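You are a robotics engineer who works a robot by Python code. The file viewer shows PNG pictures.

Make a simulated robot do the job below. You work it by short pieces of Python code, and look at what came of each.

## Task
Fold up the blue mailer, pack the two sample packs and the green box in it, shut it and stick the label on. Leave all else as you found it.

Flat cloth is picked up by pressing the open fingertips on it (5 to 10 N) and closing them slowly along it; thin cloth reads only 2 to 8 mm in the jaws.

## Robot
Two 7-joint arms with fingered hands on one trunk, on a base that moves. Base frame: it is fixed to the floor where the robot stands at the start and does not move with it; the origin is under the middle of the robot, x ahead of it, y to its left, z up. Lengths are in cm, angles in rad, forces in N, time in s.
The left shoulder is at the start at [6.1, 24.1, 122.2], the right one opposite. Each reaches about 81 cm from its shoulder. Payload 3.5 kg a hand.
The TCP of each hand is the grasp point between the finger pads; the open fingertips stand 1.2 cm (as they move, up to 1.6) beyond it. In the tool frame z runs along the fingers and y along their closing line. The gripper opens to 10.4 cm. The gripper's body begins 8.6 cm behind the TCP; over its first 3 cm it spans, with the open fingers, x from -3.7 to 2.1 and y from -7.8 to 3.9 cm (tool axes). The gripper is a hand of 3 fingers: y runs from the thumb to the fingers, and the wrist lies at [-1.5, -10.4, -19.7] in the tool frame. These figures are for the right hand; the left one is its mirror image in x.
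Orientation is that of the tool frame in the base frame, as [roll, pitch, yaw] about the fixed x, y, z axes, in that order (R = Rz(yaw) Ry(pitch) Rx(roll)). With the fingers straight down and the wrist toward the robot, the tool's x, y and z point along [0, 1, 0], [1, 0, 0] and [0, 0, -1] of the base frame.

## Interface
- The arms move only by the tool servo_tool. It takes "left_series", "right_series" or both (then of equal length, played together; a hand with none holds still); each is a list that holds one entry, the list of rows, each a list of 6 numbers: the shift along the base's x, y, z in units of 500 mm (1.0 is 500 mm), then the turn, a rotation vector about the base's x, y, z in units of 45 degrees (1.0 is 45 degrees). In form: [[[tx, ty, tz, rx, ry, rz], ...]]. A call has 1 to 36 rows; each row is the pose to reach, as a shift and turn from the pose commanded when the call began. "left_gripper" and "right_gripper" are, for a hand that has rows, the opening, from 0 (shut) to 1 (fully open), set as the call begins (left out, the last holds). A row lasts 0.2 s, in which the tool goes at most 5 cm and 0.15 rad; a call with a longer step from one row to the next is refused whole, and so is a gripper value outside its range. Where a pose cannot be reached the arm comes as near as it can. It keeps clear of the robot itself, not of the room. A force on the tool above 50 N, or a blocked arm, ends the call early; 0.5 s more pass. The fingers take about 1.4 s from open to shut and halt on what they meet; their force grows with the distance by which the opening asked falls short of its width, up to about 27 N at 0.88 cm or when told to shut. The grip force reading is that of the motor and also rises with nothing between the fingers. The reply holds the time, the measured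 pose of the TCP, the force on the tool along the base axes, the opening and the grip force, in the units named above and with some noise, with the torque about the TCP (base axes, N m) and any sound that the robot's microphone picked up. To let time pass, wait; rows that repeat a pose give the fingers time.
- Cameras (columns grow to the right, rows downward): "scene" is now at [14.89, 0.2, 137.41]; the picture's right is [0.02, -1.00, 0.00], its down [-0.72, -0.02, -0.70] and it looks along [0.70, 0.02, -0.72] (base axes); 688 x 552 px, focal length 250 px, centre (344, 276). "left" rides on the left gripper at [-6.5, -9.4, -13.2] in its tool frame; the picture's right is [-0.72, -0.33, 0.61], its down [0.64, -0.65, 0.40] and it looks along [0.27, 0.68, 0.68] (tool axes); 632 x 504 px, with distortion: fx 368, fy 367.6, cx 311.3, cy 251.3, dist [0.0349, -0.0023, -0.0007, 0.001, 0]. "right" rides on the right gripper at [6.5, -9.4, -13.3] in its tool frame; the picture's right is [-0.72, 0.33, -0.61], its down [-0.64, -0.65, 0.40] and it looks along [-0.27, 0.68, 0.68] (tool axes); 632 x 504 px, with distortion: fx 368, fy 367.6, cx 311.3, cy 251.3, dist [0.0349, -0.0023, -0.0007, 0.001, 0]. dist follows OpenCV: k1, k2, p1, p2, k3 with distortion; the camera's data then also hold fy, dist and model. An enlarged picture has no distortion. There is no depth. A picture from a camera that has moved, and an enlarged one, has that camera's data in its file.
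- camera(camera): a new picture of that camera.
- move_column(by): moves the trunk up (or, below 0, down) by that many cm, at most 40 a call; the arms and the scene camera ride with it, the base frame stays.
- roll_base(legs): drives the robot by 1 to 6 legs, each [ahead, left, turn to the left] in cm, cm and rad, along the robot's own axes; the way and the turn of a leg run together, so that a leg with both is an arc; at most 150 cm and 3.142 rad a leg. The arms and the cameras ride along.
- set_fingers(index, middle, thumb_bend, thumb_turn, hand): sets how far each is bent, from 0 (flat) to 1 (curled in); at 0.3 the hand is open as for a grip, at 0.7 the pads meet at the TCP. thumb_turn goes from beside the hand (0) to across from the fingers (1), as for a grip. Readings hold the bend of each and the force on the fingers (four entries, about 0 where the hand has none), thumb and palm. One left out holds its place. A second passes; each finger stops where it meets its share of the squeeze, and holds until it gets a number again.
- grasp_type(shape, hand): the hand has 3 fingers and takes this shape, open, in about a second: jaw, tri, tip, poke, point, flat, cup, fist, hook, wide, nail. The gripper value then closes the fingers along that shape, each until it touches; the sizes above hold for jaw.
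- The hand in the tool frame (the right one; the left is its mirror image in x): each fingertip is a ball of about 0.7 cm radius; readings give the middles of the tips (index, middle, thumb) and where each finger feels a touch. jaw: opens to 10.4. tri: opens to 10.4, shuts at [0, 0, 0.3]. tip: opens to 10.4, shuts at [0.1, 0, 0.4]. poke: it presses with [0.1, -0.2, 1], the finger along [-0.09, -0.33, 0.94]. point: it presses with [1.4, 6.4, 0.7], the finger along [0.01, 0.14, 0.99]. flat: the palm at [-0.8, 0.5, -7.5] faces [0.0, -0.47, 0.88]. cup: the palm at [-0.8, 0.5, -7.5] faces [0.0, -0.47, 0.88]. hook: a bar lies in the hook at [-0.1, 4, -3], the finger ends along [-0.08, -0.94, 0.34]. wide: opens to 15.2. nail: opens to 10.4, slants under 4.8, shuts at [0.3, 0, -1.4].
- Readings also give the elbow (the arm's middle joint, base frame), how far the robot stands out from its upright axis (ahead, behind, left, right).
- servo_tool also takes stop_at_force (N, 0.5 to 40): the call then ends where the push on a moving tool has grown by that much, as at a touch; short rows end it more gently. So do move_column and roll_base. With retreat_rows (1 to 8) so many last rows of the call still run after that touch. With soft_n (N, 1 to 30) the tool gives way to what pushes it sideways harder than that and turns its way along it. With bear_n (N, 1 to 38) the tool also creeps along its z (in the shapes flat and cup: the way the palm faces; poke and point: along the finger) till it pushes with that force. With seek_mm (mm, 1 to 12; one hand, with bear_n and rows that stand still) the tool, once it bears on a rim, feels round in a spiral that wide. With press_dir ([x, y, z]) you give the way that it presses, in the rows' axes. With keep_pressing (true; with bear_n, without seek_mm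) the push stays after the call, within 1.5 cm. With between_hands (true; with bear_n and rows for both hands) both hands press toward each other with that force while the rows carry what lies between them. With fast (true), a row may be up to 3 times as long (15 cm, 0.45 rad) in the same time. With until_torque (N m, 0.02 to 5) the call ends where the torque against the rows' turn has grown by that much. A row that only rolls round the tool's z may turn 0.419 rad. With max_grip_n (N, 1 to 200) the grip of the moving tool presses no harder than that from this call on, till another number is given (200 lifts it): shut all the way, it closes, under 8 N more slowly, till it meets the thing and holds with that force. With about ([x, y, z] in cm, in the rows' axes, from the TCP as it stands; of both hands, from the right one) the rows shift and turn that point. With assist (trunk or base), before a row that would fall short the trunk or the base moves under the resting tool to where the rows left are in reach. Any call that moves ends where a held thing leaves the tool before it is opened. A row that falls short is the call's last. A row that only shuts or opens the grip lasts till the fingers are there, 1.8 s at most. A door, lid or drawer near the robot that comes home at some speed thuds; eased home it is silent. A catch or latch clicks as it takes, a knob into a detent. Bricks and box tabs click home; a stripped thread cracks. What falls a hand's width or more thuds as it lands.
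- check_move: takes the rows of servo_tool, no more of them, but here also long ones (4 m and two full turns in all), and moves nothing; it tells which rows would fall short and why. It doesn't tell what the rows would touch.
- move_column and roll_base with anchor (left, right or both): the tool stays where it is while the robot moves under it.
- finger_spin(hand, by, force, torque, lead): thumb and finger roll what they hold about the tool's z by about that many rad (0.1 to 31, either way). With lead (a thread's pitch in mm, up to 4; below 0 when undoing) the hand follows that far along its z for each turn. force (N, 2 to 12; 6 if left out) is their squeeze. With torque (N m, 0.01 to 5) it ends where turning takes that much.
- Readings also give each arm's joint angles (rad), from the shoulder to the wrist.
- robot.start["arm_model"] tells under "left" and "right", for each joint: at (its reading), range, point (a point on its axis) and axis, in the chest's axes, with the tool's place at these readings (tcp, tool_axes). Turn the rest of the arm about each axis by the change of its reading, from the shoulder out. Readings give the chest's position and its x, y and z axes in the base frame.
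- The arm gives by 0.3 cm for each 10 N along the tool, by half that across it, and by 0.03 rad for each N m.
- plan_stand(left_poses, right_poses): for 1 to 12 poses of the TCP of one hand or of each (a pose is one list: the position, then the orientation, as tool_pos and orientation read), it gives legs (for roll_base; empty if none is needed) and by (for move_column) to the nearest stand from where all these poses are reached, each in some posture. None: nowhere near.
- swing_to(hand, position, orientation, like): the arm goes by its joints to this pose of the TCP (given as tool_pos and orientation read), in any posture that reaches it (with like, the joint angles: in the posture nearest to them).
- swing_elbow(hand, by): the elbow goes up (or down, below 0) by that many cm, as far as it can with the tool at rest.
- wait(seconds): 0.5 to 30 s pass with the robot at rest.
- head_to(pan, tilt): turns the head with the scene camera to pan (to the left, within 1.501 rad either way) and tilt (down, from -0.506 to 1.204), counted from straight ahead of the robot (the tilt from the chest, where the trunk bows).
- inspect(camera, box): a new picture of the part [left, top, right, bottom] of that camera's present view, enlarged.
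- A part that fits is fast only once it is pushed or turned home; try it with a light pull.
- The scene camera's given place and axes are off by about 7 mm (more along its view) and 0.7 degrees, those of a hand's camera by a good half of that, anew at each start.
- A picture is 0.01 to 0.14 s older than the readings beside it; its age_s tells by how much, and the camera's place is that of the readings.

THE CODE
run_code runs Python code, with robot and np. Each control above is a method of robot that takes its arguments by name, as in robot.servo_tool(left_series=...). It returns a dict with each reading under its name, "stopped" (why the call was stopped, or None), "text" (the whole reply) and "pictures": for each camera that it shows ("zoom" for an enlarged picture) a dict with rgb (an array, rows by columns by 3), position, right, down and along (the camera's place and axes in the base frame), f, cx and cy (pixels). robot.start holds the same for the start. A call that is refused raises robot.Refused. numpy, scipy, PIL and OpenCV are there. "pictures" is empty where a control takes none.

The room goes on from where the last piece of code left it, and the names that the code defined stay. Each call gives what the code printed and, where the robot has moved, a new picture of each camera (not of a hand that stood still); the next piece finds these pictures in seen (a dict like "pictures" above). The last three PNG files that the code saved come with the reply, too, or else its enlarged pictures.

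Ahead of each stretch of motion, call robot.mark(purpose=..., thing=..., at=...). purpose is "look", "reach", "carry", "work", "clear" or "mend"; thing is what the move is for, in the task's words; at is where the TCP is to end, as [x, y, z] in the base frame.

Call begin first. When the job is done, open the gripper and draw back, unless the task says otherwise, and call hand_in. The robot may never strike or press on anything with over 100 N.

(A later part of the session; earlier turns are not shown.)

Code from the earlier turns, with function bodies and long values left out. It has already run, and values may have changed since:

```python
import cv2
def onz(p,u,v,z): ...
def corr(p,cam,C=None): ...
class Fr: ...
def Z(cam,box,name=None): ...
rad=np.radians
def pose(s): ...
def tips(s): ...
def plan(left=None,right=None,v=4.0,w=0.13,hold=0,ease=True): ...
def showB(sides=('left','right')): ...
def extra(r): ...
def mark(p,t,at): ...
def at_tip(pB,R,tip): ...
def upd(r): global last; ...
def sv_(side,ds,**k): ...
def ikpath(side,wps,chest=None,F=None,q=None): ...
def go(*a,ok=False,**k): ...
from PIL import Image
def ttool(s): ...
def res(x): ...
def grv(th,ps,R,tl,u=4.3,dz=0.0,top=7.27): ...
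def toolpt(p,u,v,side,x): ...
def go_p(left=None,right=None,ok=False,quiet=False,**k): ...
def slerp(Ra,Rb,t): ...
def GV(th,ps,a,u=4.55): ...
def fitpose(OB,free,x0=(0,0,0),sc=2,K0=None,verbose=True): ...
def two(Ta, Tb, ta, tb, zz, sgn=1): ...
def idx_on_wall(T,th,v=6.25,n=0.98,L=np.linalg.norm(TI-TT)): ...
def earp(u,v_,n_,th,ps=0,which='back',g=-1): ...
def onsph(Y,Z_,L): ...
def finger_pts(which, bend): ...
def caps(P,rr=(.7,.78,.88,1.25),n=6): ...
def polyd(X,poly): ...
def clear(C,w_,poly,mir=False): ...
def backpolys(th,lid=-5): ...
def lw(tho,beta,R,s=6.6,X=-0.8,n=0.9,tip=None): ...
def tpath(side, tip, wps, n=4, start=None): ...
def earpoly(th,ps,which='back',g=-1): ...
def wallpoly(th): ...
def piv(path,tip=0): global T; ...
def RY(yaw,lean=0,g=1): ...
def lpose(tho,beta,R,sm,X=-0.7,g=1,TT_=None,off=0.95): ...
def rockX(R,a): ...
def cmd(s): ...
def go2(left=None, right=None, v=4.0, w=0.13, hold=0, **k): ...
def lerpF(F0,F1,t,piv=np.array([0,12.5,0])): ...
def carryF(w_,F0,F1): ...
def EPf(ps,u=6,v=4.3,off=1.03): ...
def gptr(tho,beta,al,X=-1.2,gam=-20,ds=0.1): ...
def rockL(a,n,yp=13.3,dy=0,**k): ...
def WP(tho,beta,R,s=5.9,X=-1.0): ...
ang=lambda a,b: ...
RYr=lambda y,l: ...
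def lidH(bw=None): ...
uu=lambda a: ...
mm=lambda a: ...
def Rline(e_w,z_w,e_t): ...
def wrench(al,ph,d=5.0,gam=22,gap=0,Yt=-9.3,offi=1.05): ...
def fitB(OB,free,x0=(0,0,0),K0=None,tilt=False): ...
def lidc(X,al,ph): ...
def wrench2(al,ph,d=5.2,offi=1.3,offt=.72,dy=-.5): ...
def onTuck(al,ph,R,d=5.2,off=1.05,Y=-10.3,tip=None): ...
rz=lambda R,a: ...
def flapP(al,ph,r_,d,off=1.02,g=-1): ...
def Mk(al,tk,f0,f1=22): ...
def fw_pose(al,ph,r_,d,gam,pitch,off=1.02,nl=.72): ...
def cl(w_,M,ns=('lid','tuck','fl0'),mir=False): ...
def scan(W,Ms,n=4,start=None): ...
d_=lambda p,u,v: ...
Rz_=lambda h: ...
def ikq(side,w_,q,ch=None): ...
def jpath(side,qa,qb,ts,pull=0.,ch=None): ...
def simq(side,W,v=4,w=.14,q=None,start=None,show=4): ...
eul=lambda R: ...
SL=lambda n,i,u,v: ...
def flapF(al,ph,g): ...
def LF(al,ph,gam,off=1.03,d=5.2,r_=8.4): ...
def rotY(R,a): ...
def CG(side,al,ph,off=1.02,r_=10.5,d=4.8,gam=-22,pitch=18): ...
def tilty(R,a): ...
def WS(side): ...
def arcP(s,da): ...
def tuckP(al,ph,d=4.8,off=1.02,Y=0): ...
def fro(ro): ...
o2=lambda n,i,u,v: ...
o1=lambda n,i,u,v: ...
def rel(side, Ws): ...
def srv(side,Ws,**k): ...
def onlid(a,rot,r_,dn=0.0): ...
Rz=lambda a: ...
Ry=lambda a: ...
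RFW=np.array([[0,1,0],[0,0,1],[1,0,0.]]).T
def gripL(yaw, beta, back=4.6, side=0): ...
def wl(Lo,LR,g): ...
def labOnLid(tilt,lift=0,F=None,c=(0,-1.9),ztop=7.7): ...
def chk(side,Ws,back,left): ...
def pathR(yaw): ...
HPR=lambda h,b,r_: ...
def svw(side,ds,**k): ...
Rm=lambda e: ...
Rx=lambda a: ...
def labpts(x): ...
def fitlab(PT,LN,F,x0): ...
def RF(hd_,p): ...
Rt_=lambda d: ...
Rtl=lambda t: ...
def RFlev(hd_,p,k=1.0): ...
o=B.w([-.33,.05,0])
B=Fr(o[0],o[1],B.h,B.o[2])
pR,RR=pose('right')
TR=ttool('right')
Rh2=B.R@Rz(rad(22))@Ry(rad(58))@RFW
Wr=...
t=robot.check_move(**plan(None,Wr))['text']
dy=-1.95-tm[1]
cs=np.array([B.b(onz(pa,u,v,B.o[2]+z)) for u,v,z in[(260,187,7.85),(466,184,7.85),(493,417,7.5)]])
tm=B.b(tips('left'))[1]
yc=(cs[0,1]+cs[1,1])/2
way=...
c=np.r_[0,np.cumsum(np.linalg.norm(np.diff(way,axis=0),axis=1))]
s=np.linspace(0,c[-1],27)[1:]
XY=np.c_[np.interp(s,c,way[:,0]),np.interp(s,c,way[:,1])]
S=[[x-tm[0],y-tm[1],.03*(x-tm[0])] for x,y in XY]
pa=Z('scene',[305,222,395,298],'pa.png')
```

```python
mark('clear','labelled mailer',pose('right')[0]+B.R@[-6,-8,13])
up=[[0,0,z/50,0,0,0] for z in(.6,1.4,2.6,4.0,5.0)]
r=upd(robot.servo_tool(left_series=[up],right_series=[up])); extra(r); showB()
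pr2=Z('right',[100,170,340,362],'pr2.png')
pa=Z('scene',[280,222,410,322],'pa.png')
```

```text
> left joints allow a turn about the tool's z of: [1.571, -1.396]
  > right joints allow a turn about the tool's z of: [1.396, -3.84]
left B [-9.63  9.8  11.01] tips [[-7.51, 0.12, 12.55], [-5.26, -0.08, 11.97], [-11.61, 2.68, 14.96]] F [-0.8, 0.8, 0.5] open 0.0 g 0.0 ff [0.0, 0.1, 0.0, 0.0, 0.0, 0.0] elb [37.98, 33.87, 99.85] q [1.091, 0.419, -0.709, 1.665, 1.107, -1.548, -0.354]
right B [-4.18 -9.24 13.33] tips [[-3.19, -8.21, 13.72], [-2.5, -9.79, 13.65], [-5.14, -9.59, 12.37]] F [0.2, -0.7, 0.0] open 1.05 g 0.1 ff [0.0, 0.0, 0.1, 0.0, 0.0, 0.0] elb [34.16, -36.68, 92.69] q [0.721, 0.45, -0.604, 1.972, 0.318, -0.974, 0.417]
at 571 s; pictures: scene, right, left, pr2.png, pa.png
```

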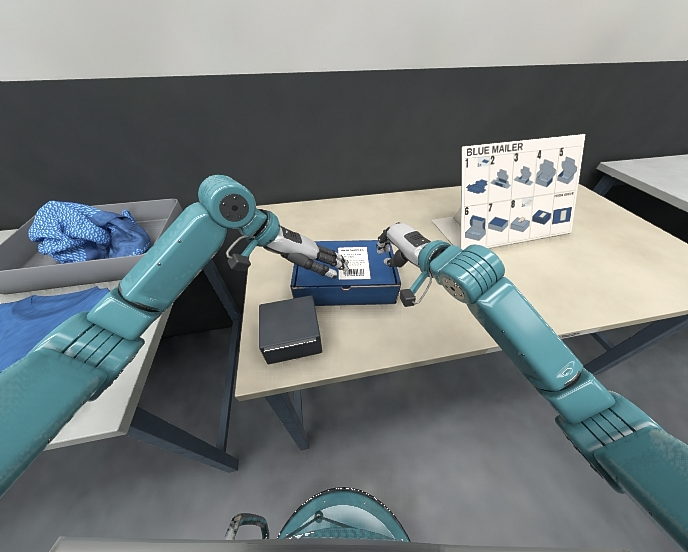

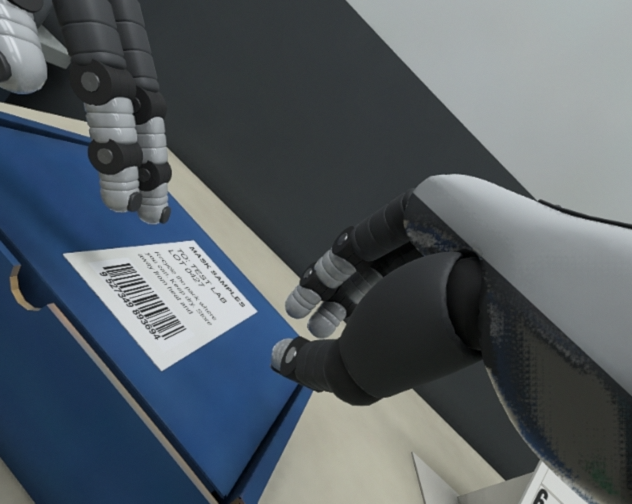

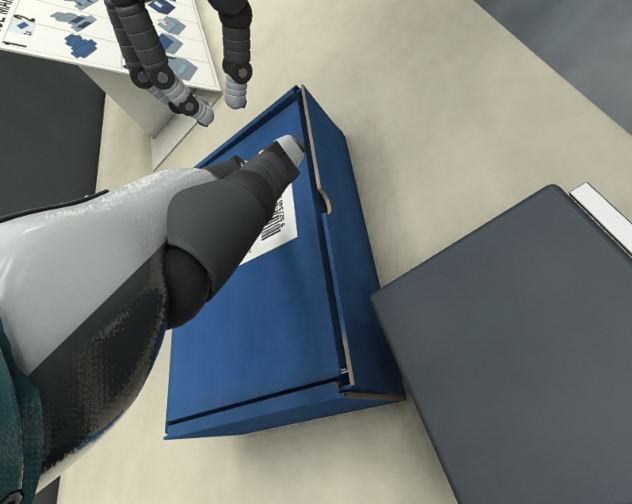

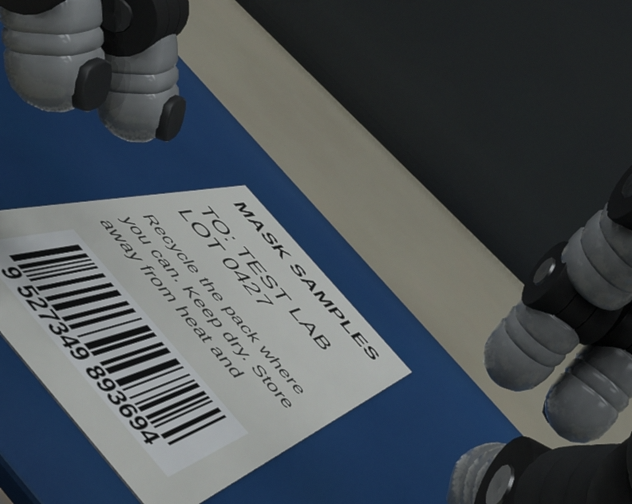

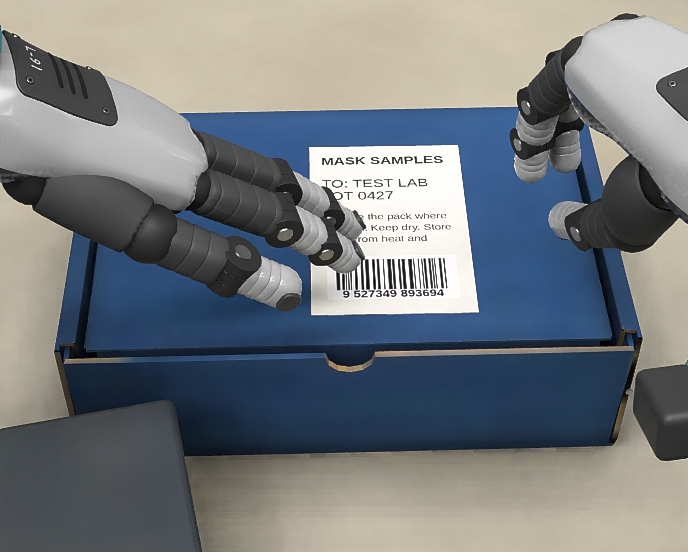

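```python
pL,RL=pose('left'); pR,RR=pose('right')
Wl=[(pL+B.R@[-1,4,5],RL),(pL+B.R@[-3,13,8],RL)]; Wr=[(pR+B.R@[-.5,-3,6],RR),(pR+B.R@[-3,-13,9],RR)]
t=robot.check_move(**plan(Wl,Wr))['text']; print(t[:100]); assert t.startswith('every')
mark('clear','labelled mailer',Wr[-1][0])
r=go(left=Wl,right=Wr,v=3.5,right_gripper=0.7)
pa=Z('scene',[280,222,410,322],'pa.png')
pl2=Z('left',[200,40,480,330],'pl2.png')
```

```text
every row is in reach
left fingertips at the last pose, as now bent (base frame): [[59.6, 13.6, 100.
  > left joints allow a turn about the tool's z of: [2.618, -3.491]
  > right joints allow a turn about the tool's z of: [1.92, -3.491]
left B [-12.7   22.95  18.83] tips [[-10.57, 13.28, 20.39], [-8.32, 13.07, 19.82], [-14.67, 15.83, 22.79]] F [-0.5, 0.3, 0.0] open 0.0 g 0.0 ff [0.0, 0.0, 0.0, 0.0, 0.1, 0.1] elb [33.71, 42.38, 102.97] q [1.093, 0.728, -0.461, 1.831, 1.401, -1.731, -0.419]
right B [ -7.32 -22.26  22.3 ] tips [[-2.84, -19.77, 25.13], [-2.1, -21.24, 25.13], [-11.96, -24.19, 19.03]] F [-0.1, -1.2, 0.4] open 10.46 g 0.2 ff [0.1, 0.0, 0.0, 0.1, 0.1, 0.1] elb [31.73, -46.86, 98.74] q [0.733, 0.831, -0.305, 2.124, 0.829, -1.023, 0.302]
at 573 s; pictures: scene, right, left, pa.png, pl2.png
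```

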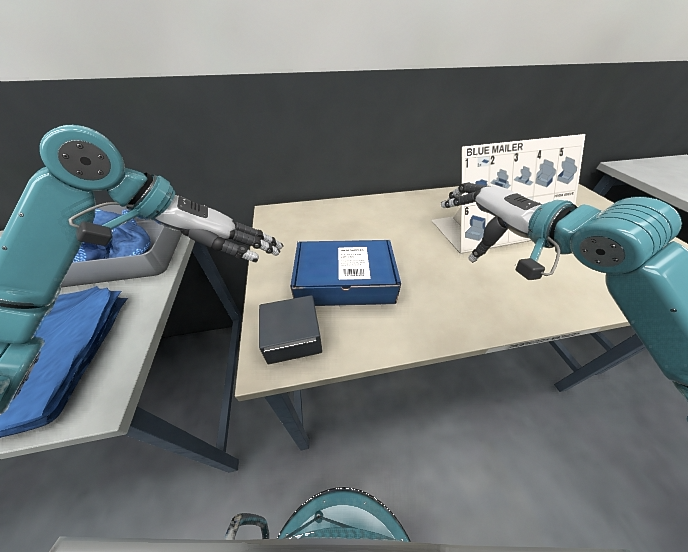

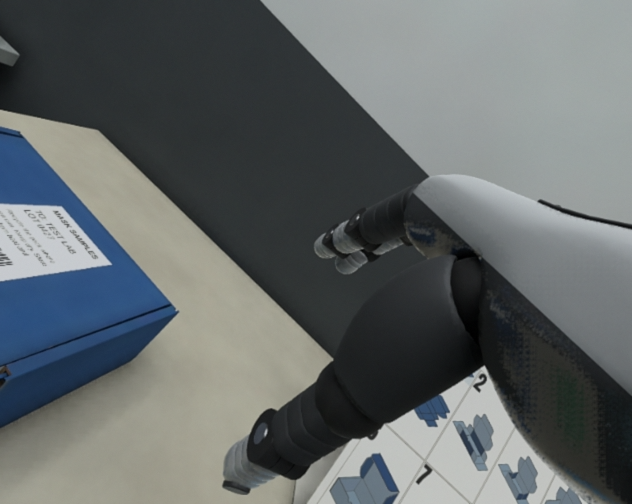

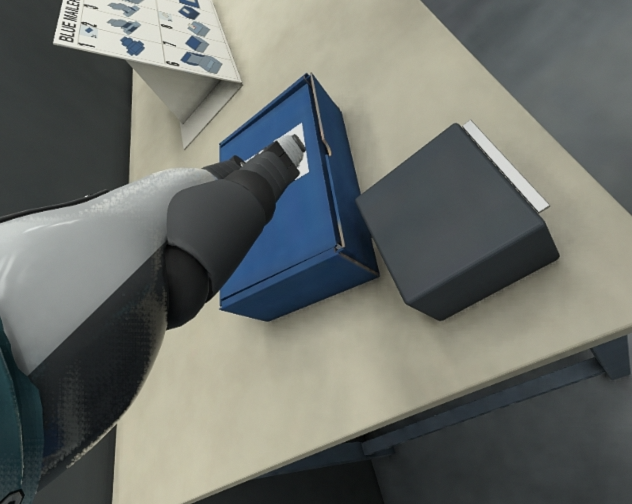

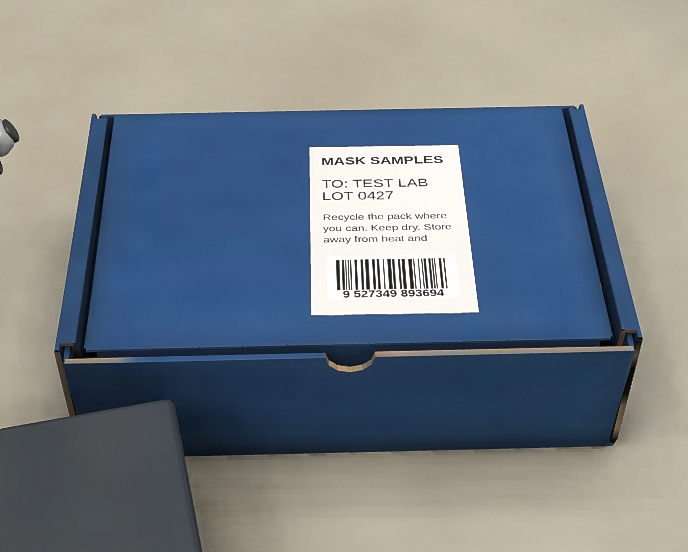

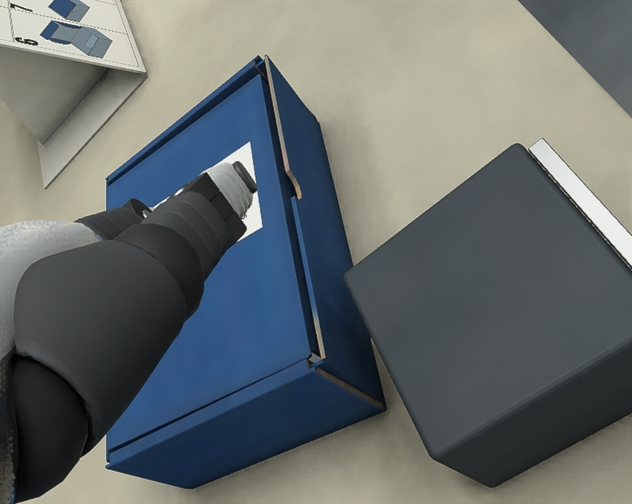

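```python
r=upd(robot.wait(seconds=5)); extra(r)
pb=Z('scene',[280,222,410,322],'pb.png')
print('picture change',np.abs(cv2.GaussianBlur(pb['rgb'].astype(float),(0,0),2)-cv2.GaussianBlur(pa['rgb'].astype(float),(0,0),2))[100:460,60:650].max().round(1))
ps=pb
OB=[o1('out1',2,94,116),o1('out0',2,581,106),o1('front',0,612,444),o1('front',5,65,362),o1('front',1,633,350),o1('front',2,374,354),o1('front',4,326,356),o1('lid',2,84,351),o1('lid',1,612,339),o1('lid',3,114,117),o1('lid',0,562,108)]
Bf,Kf=fitB(OB,['lid','fw']); print(Bf.o,np.degrees(Bf.h),Kf['lid']+Kf['bw']-90)
cs=np.array([Bf.b(onz(pb,u,v,Bf.o[2]+z)) for u,v,z in[(309,147,7.9),(457,145,7.9),(479,312,7.5),(311,315,7.5)]]); print(cs.round(2),cs.mean(0).round(2),np.degrees(np.arctan2(*(cs[0]+cs[1]-cs[2]-cs[3])[[1,0]])).round(1))
Image.fromarray(robot.start['pictures']['scene']['rgb']).save('start.png')
pn=robot.camera(camera='scene')['pictures']['scene']; Image.fromarray(pn['rgb']).save('now.png')
```

```text
picture change 10.0
shift [-0.29 -0.3  -0.05] tilt -0.0 {'lid': 91.8, 'fw': 86.5} res [1.2, 0.7, 5.3, 1.3, 2.5, 2.2, 0.6, 0.7, 2.4, 0.8, 0.7]
[71.04  1.18 80.3 ] 5.513408587901867 91.29647681504099
[[ 5.23  1.59  7.9 ]
 [ 5.16 -5.89  7.9 ]
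 [-6.07 -5.85  7.5 ]
 [-6.02  1.68  7.5 ]] [-0.42 -2.12  7.7 ] -0.3
at 578 s; pictures: scene, pb.png, start.png, now.png
```

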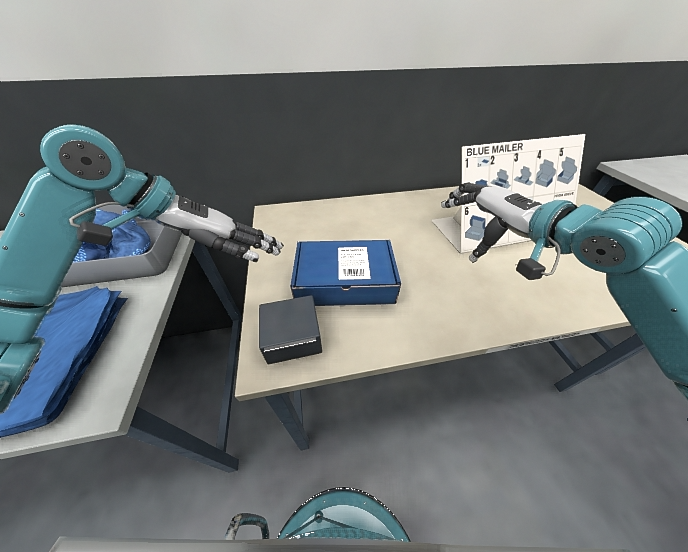

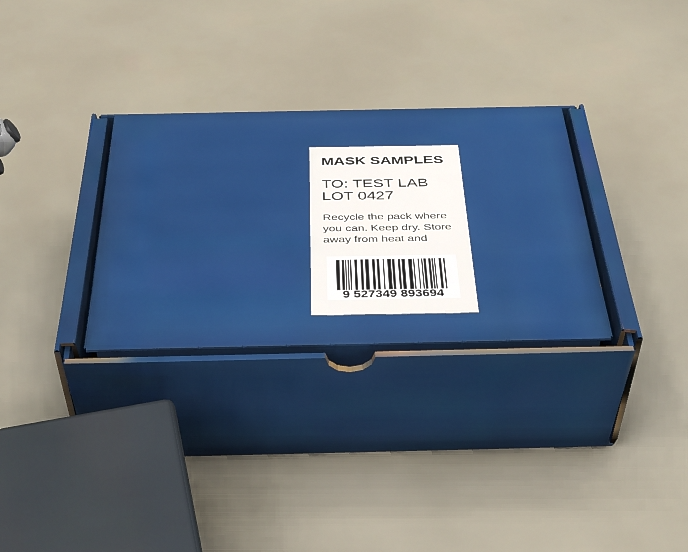

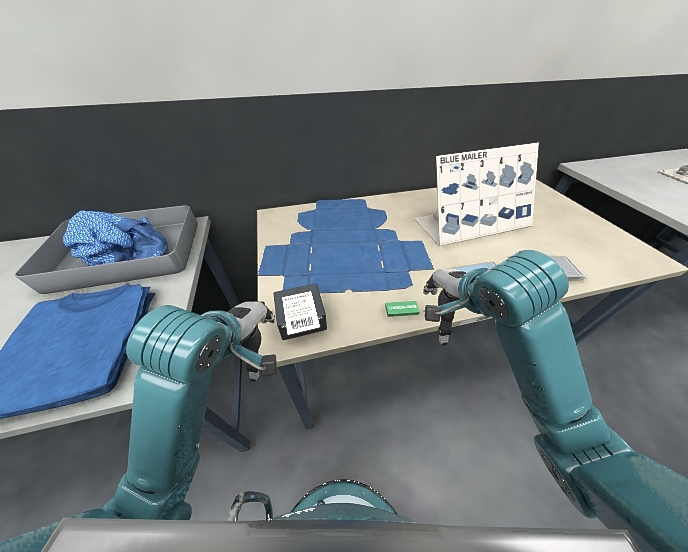

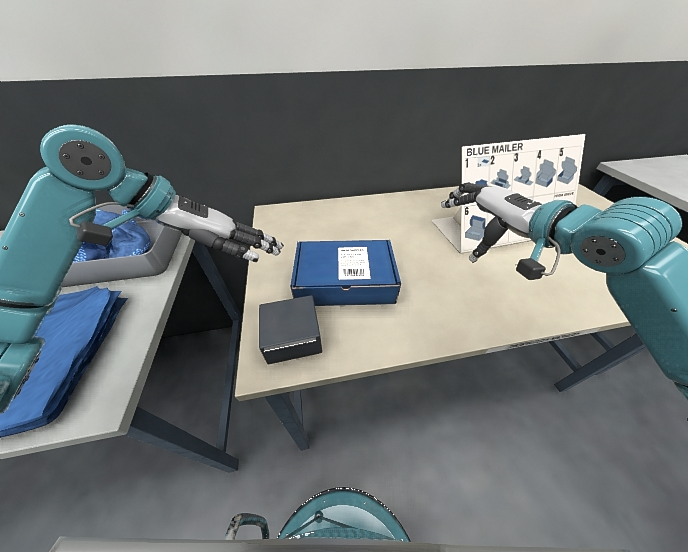

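```python
p0s=corr(robot.start['pictures']['scene'],'scene'); pn=corr(pn,'scene')
for nm,a,b,z in[('card corner',(439,245),(461,253),80.2),('card foot',(415,218),(432,219),80.2),('dispenser far L',(274,292),(259,305),87.5),('dispenser far R',(317,284),(312,295),87.5)]:
    print(nm,onz(p0s,*a,z).round(1),onz(pn,*b,z).round(1))
pz=Z('scene',[500,315,595,365],'pz.png')
```

```text
card corner [ 86.1 -33.8  80.2] [ 85.6 -33.9  80.2]
card foot [103.6 -28.3  80.2] [104.1 -28.4  80.2]
dispenser far L [56.6 18.9 87.5] [56.4 19.  87.5]
dispenser far R [59.6  7.8 87.5] [60.   7.9 87.5]
at 578 s; pictures: pz.png
```

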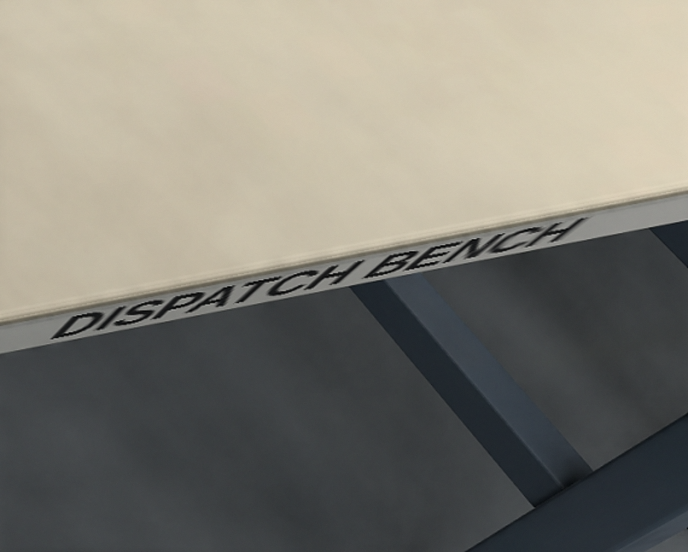

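Request:
hand_in()

```text
Handed in.
```

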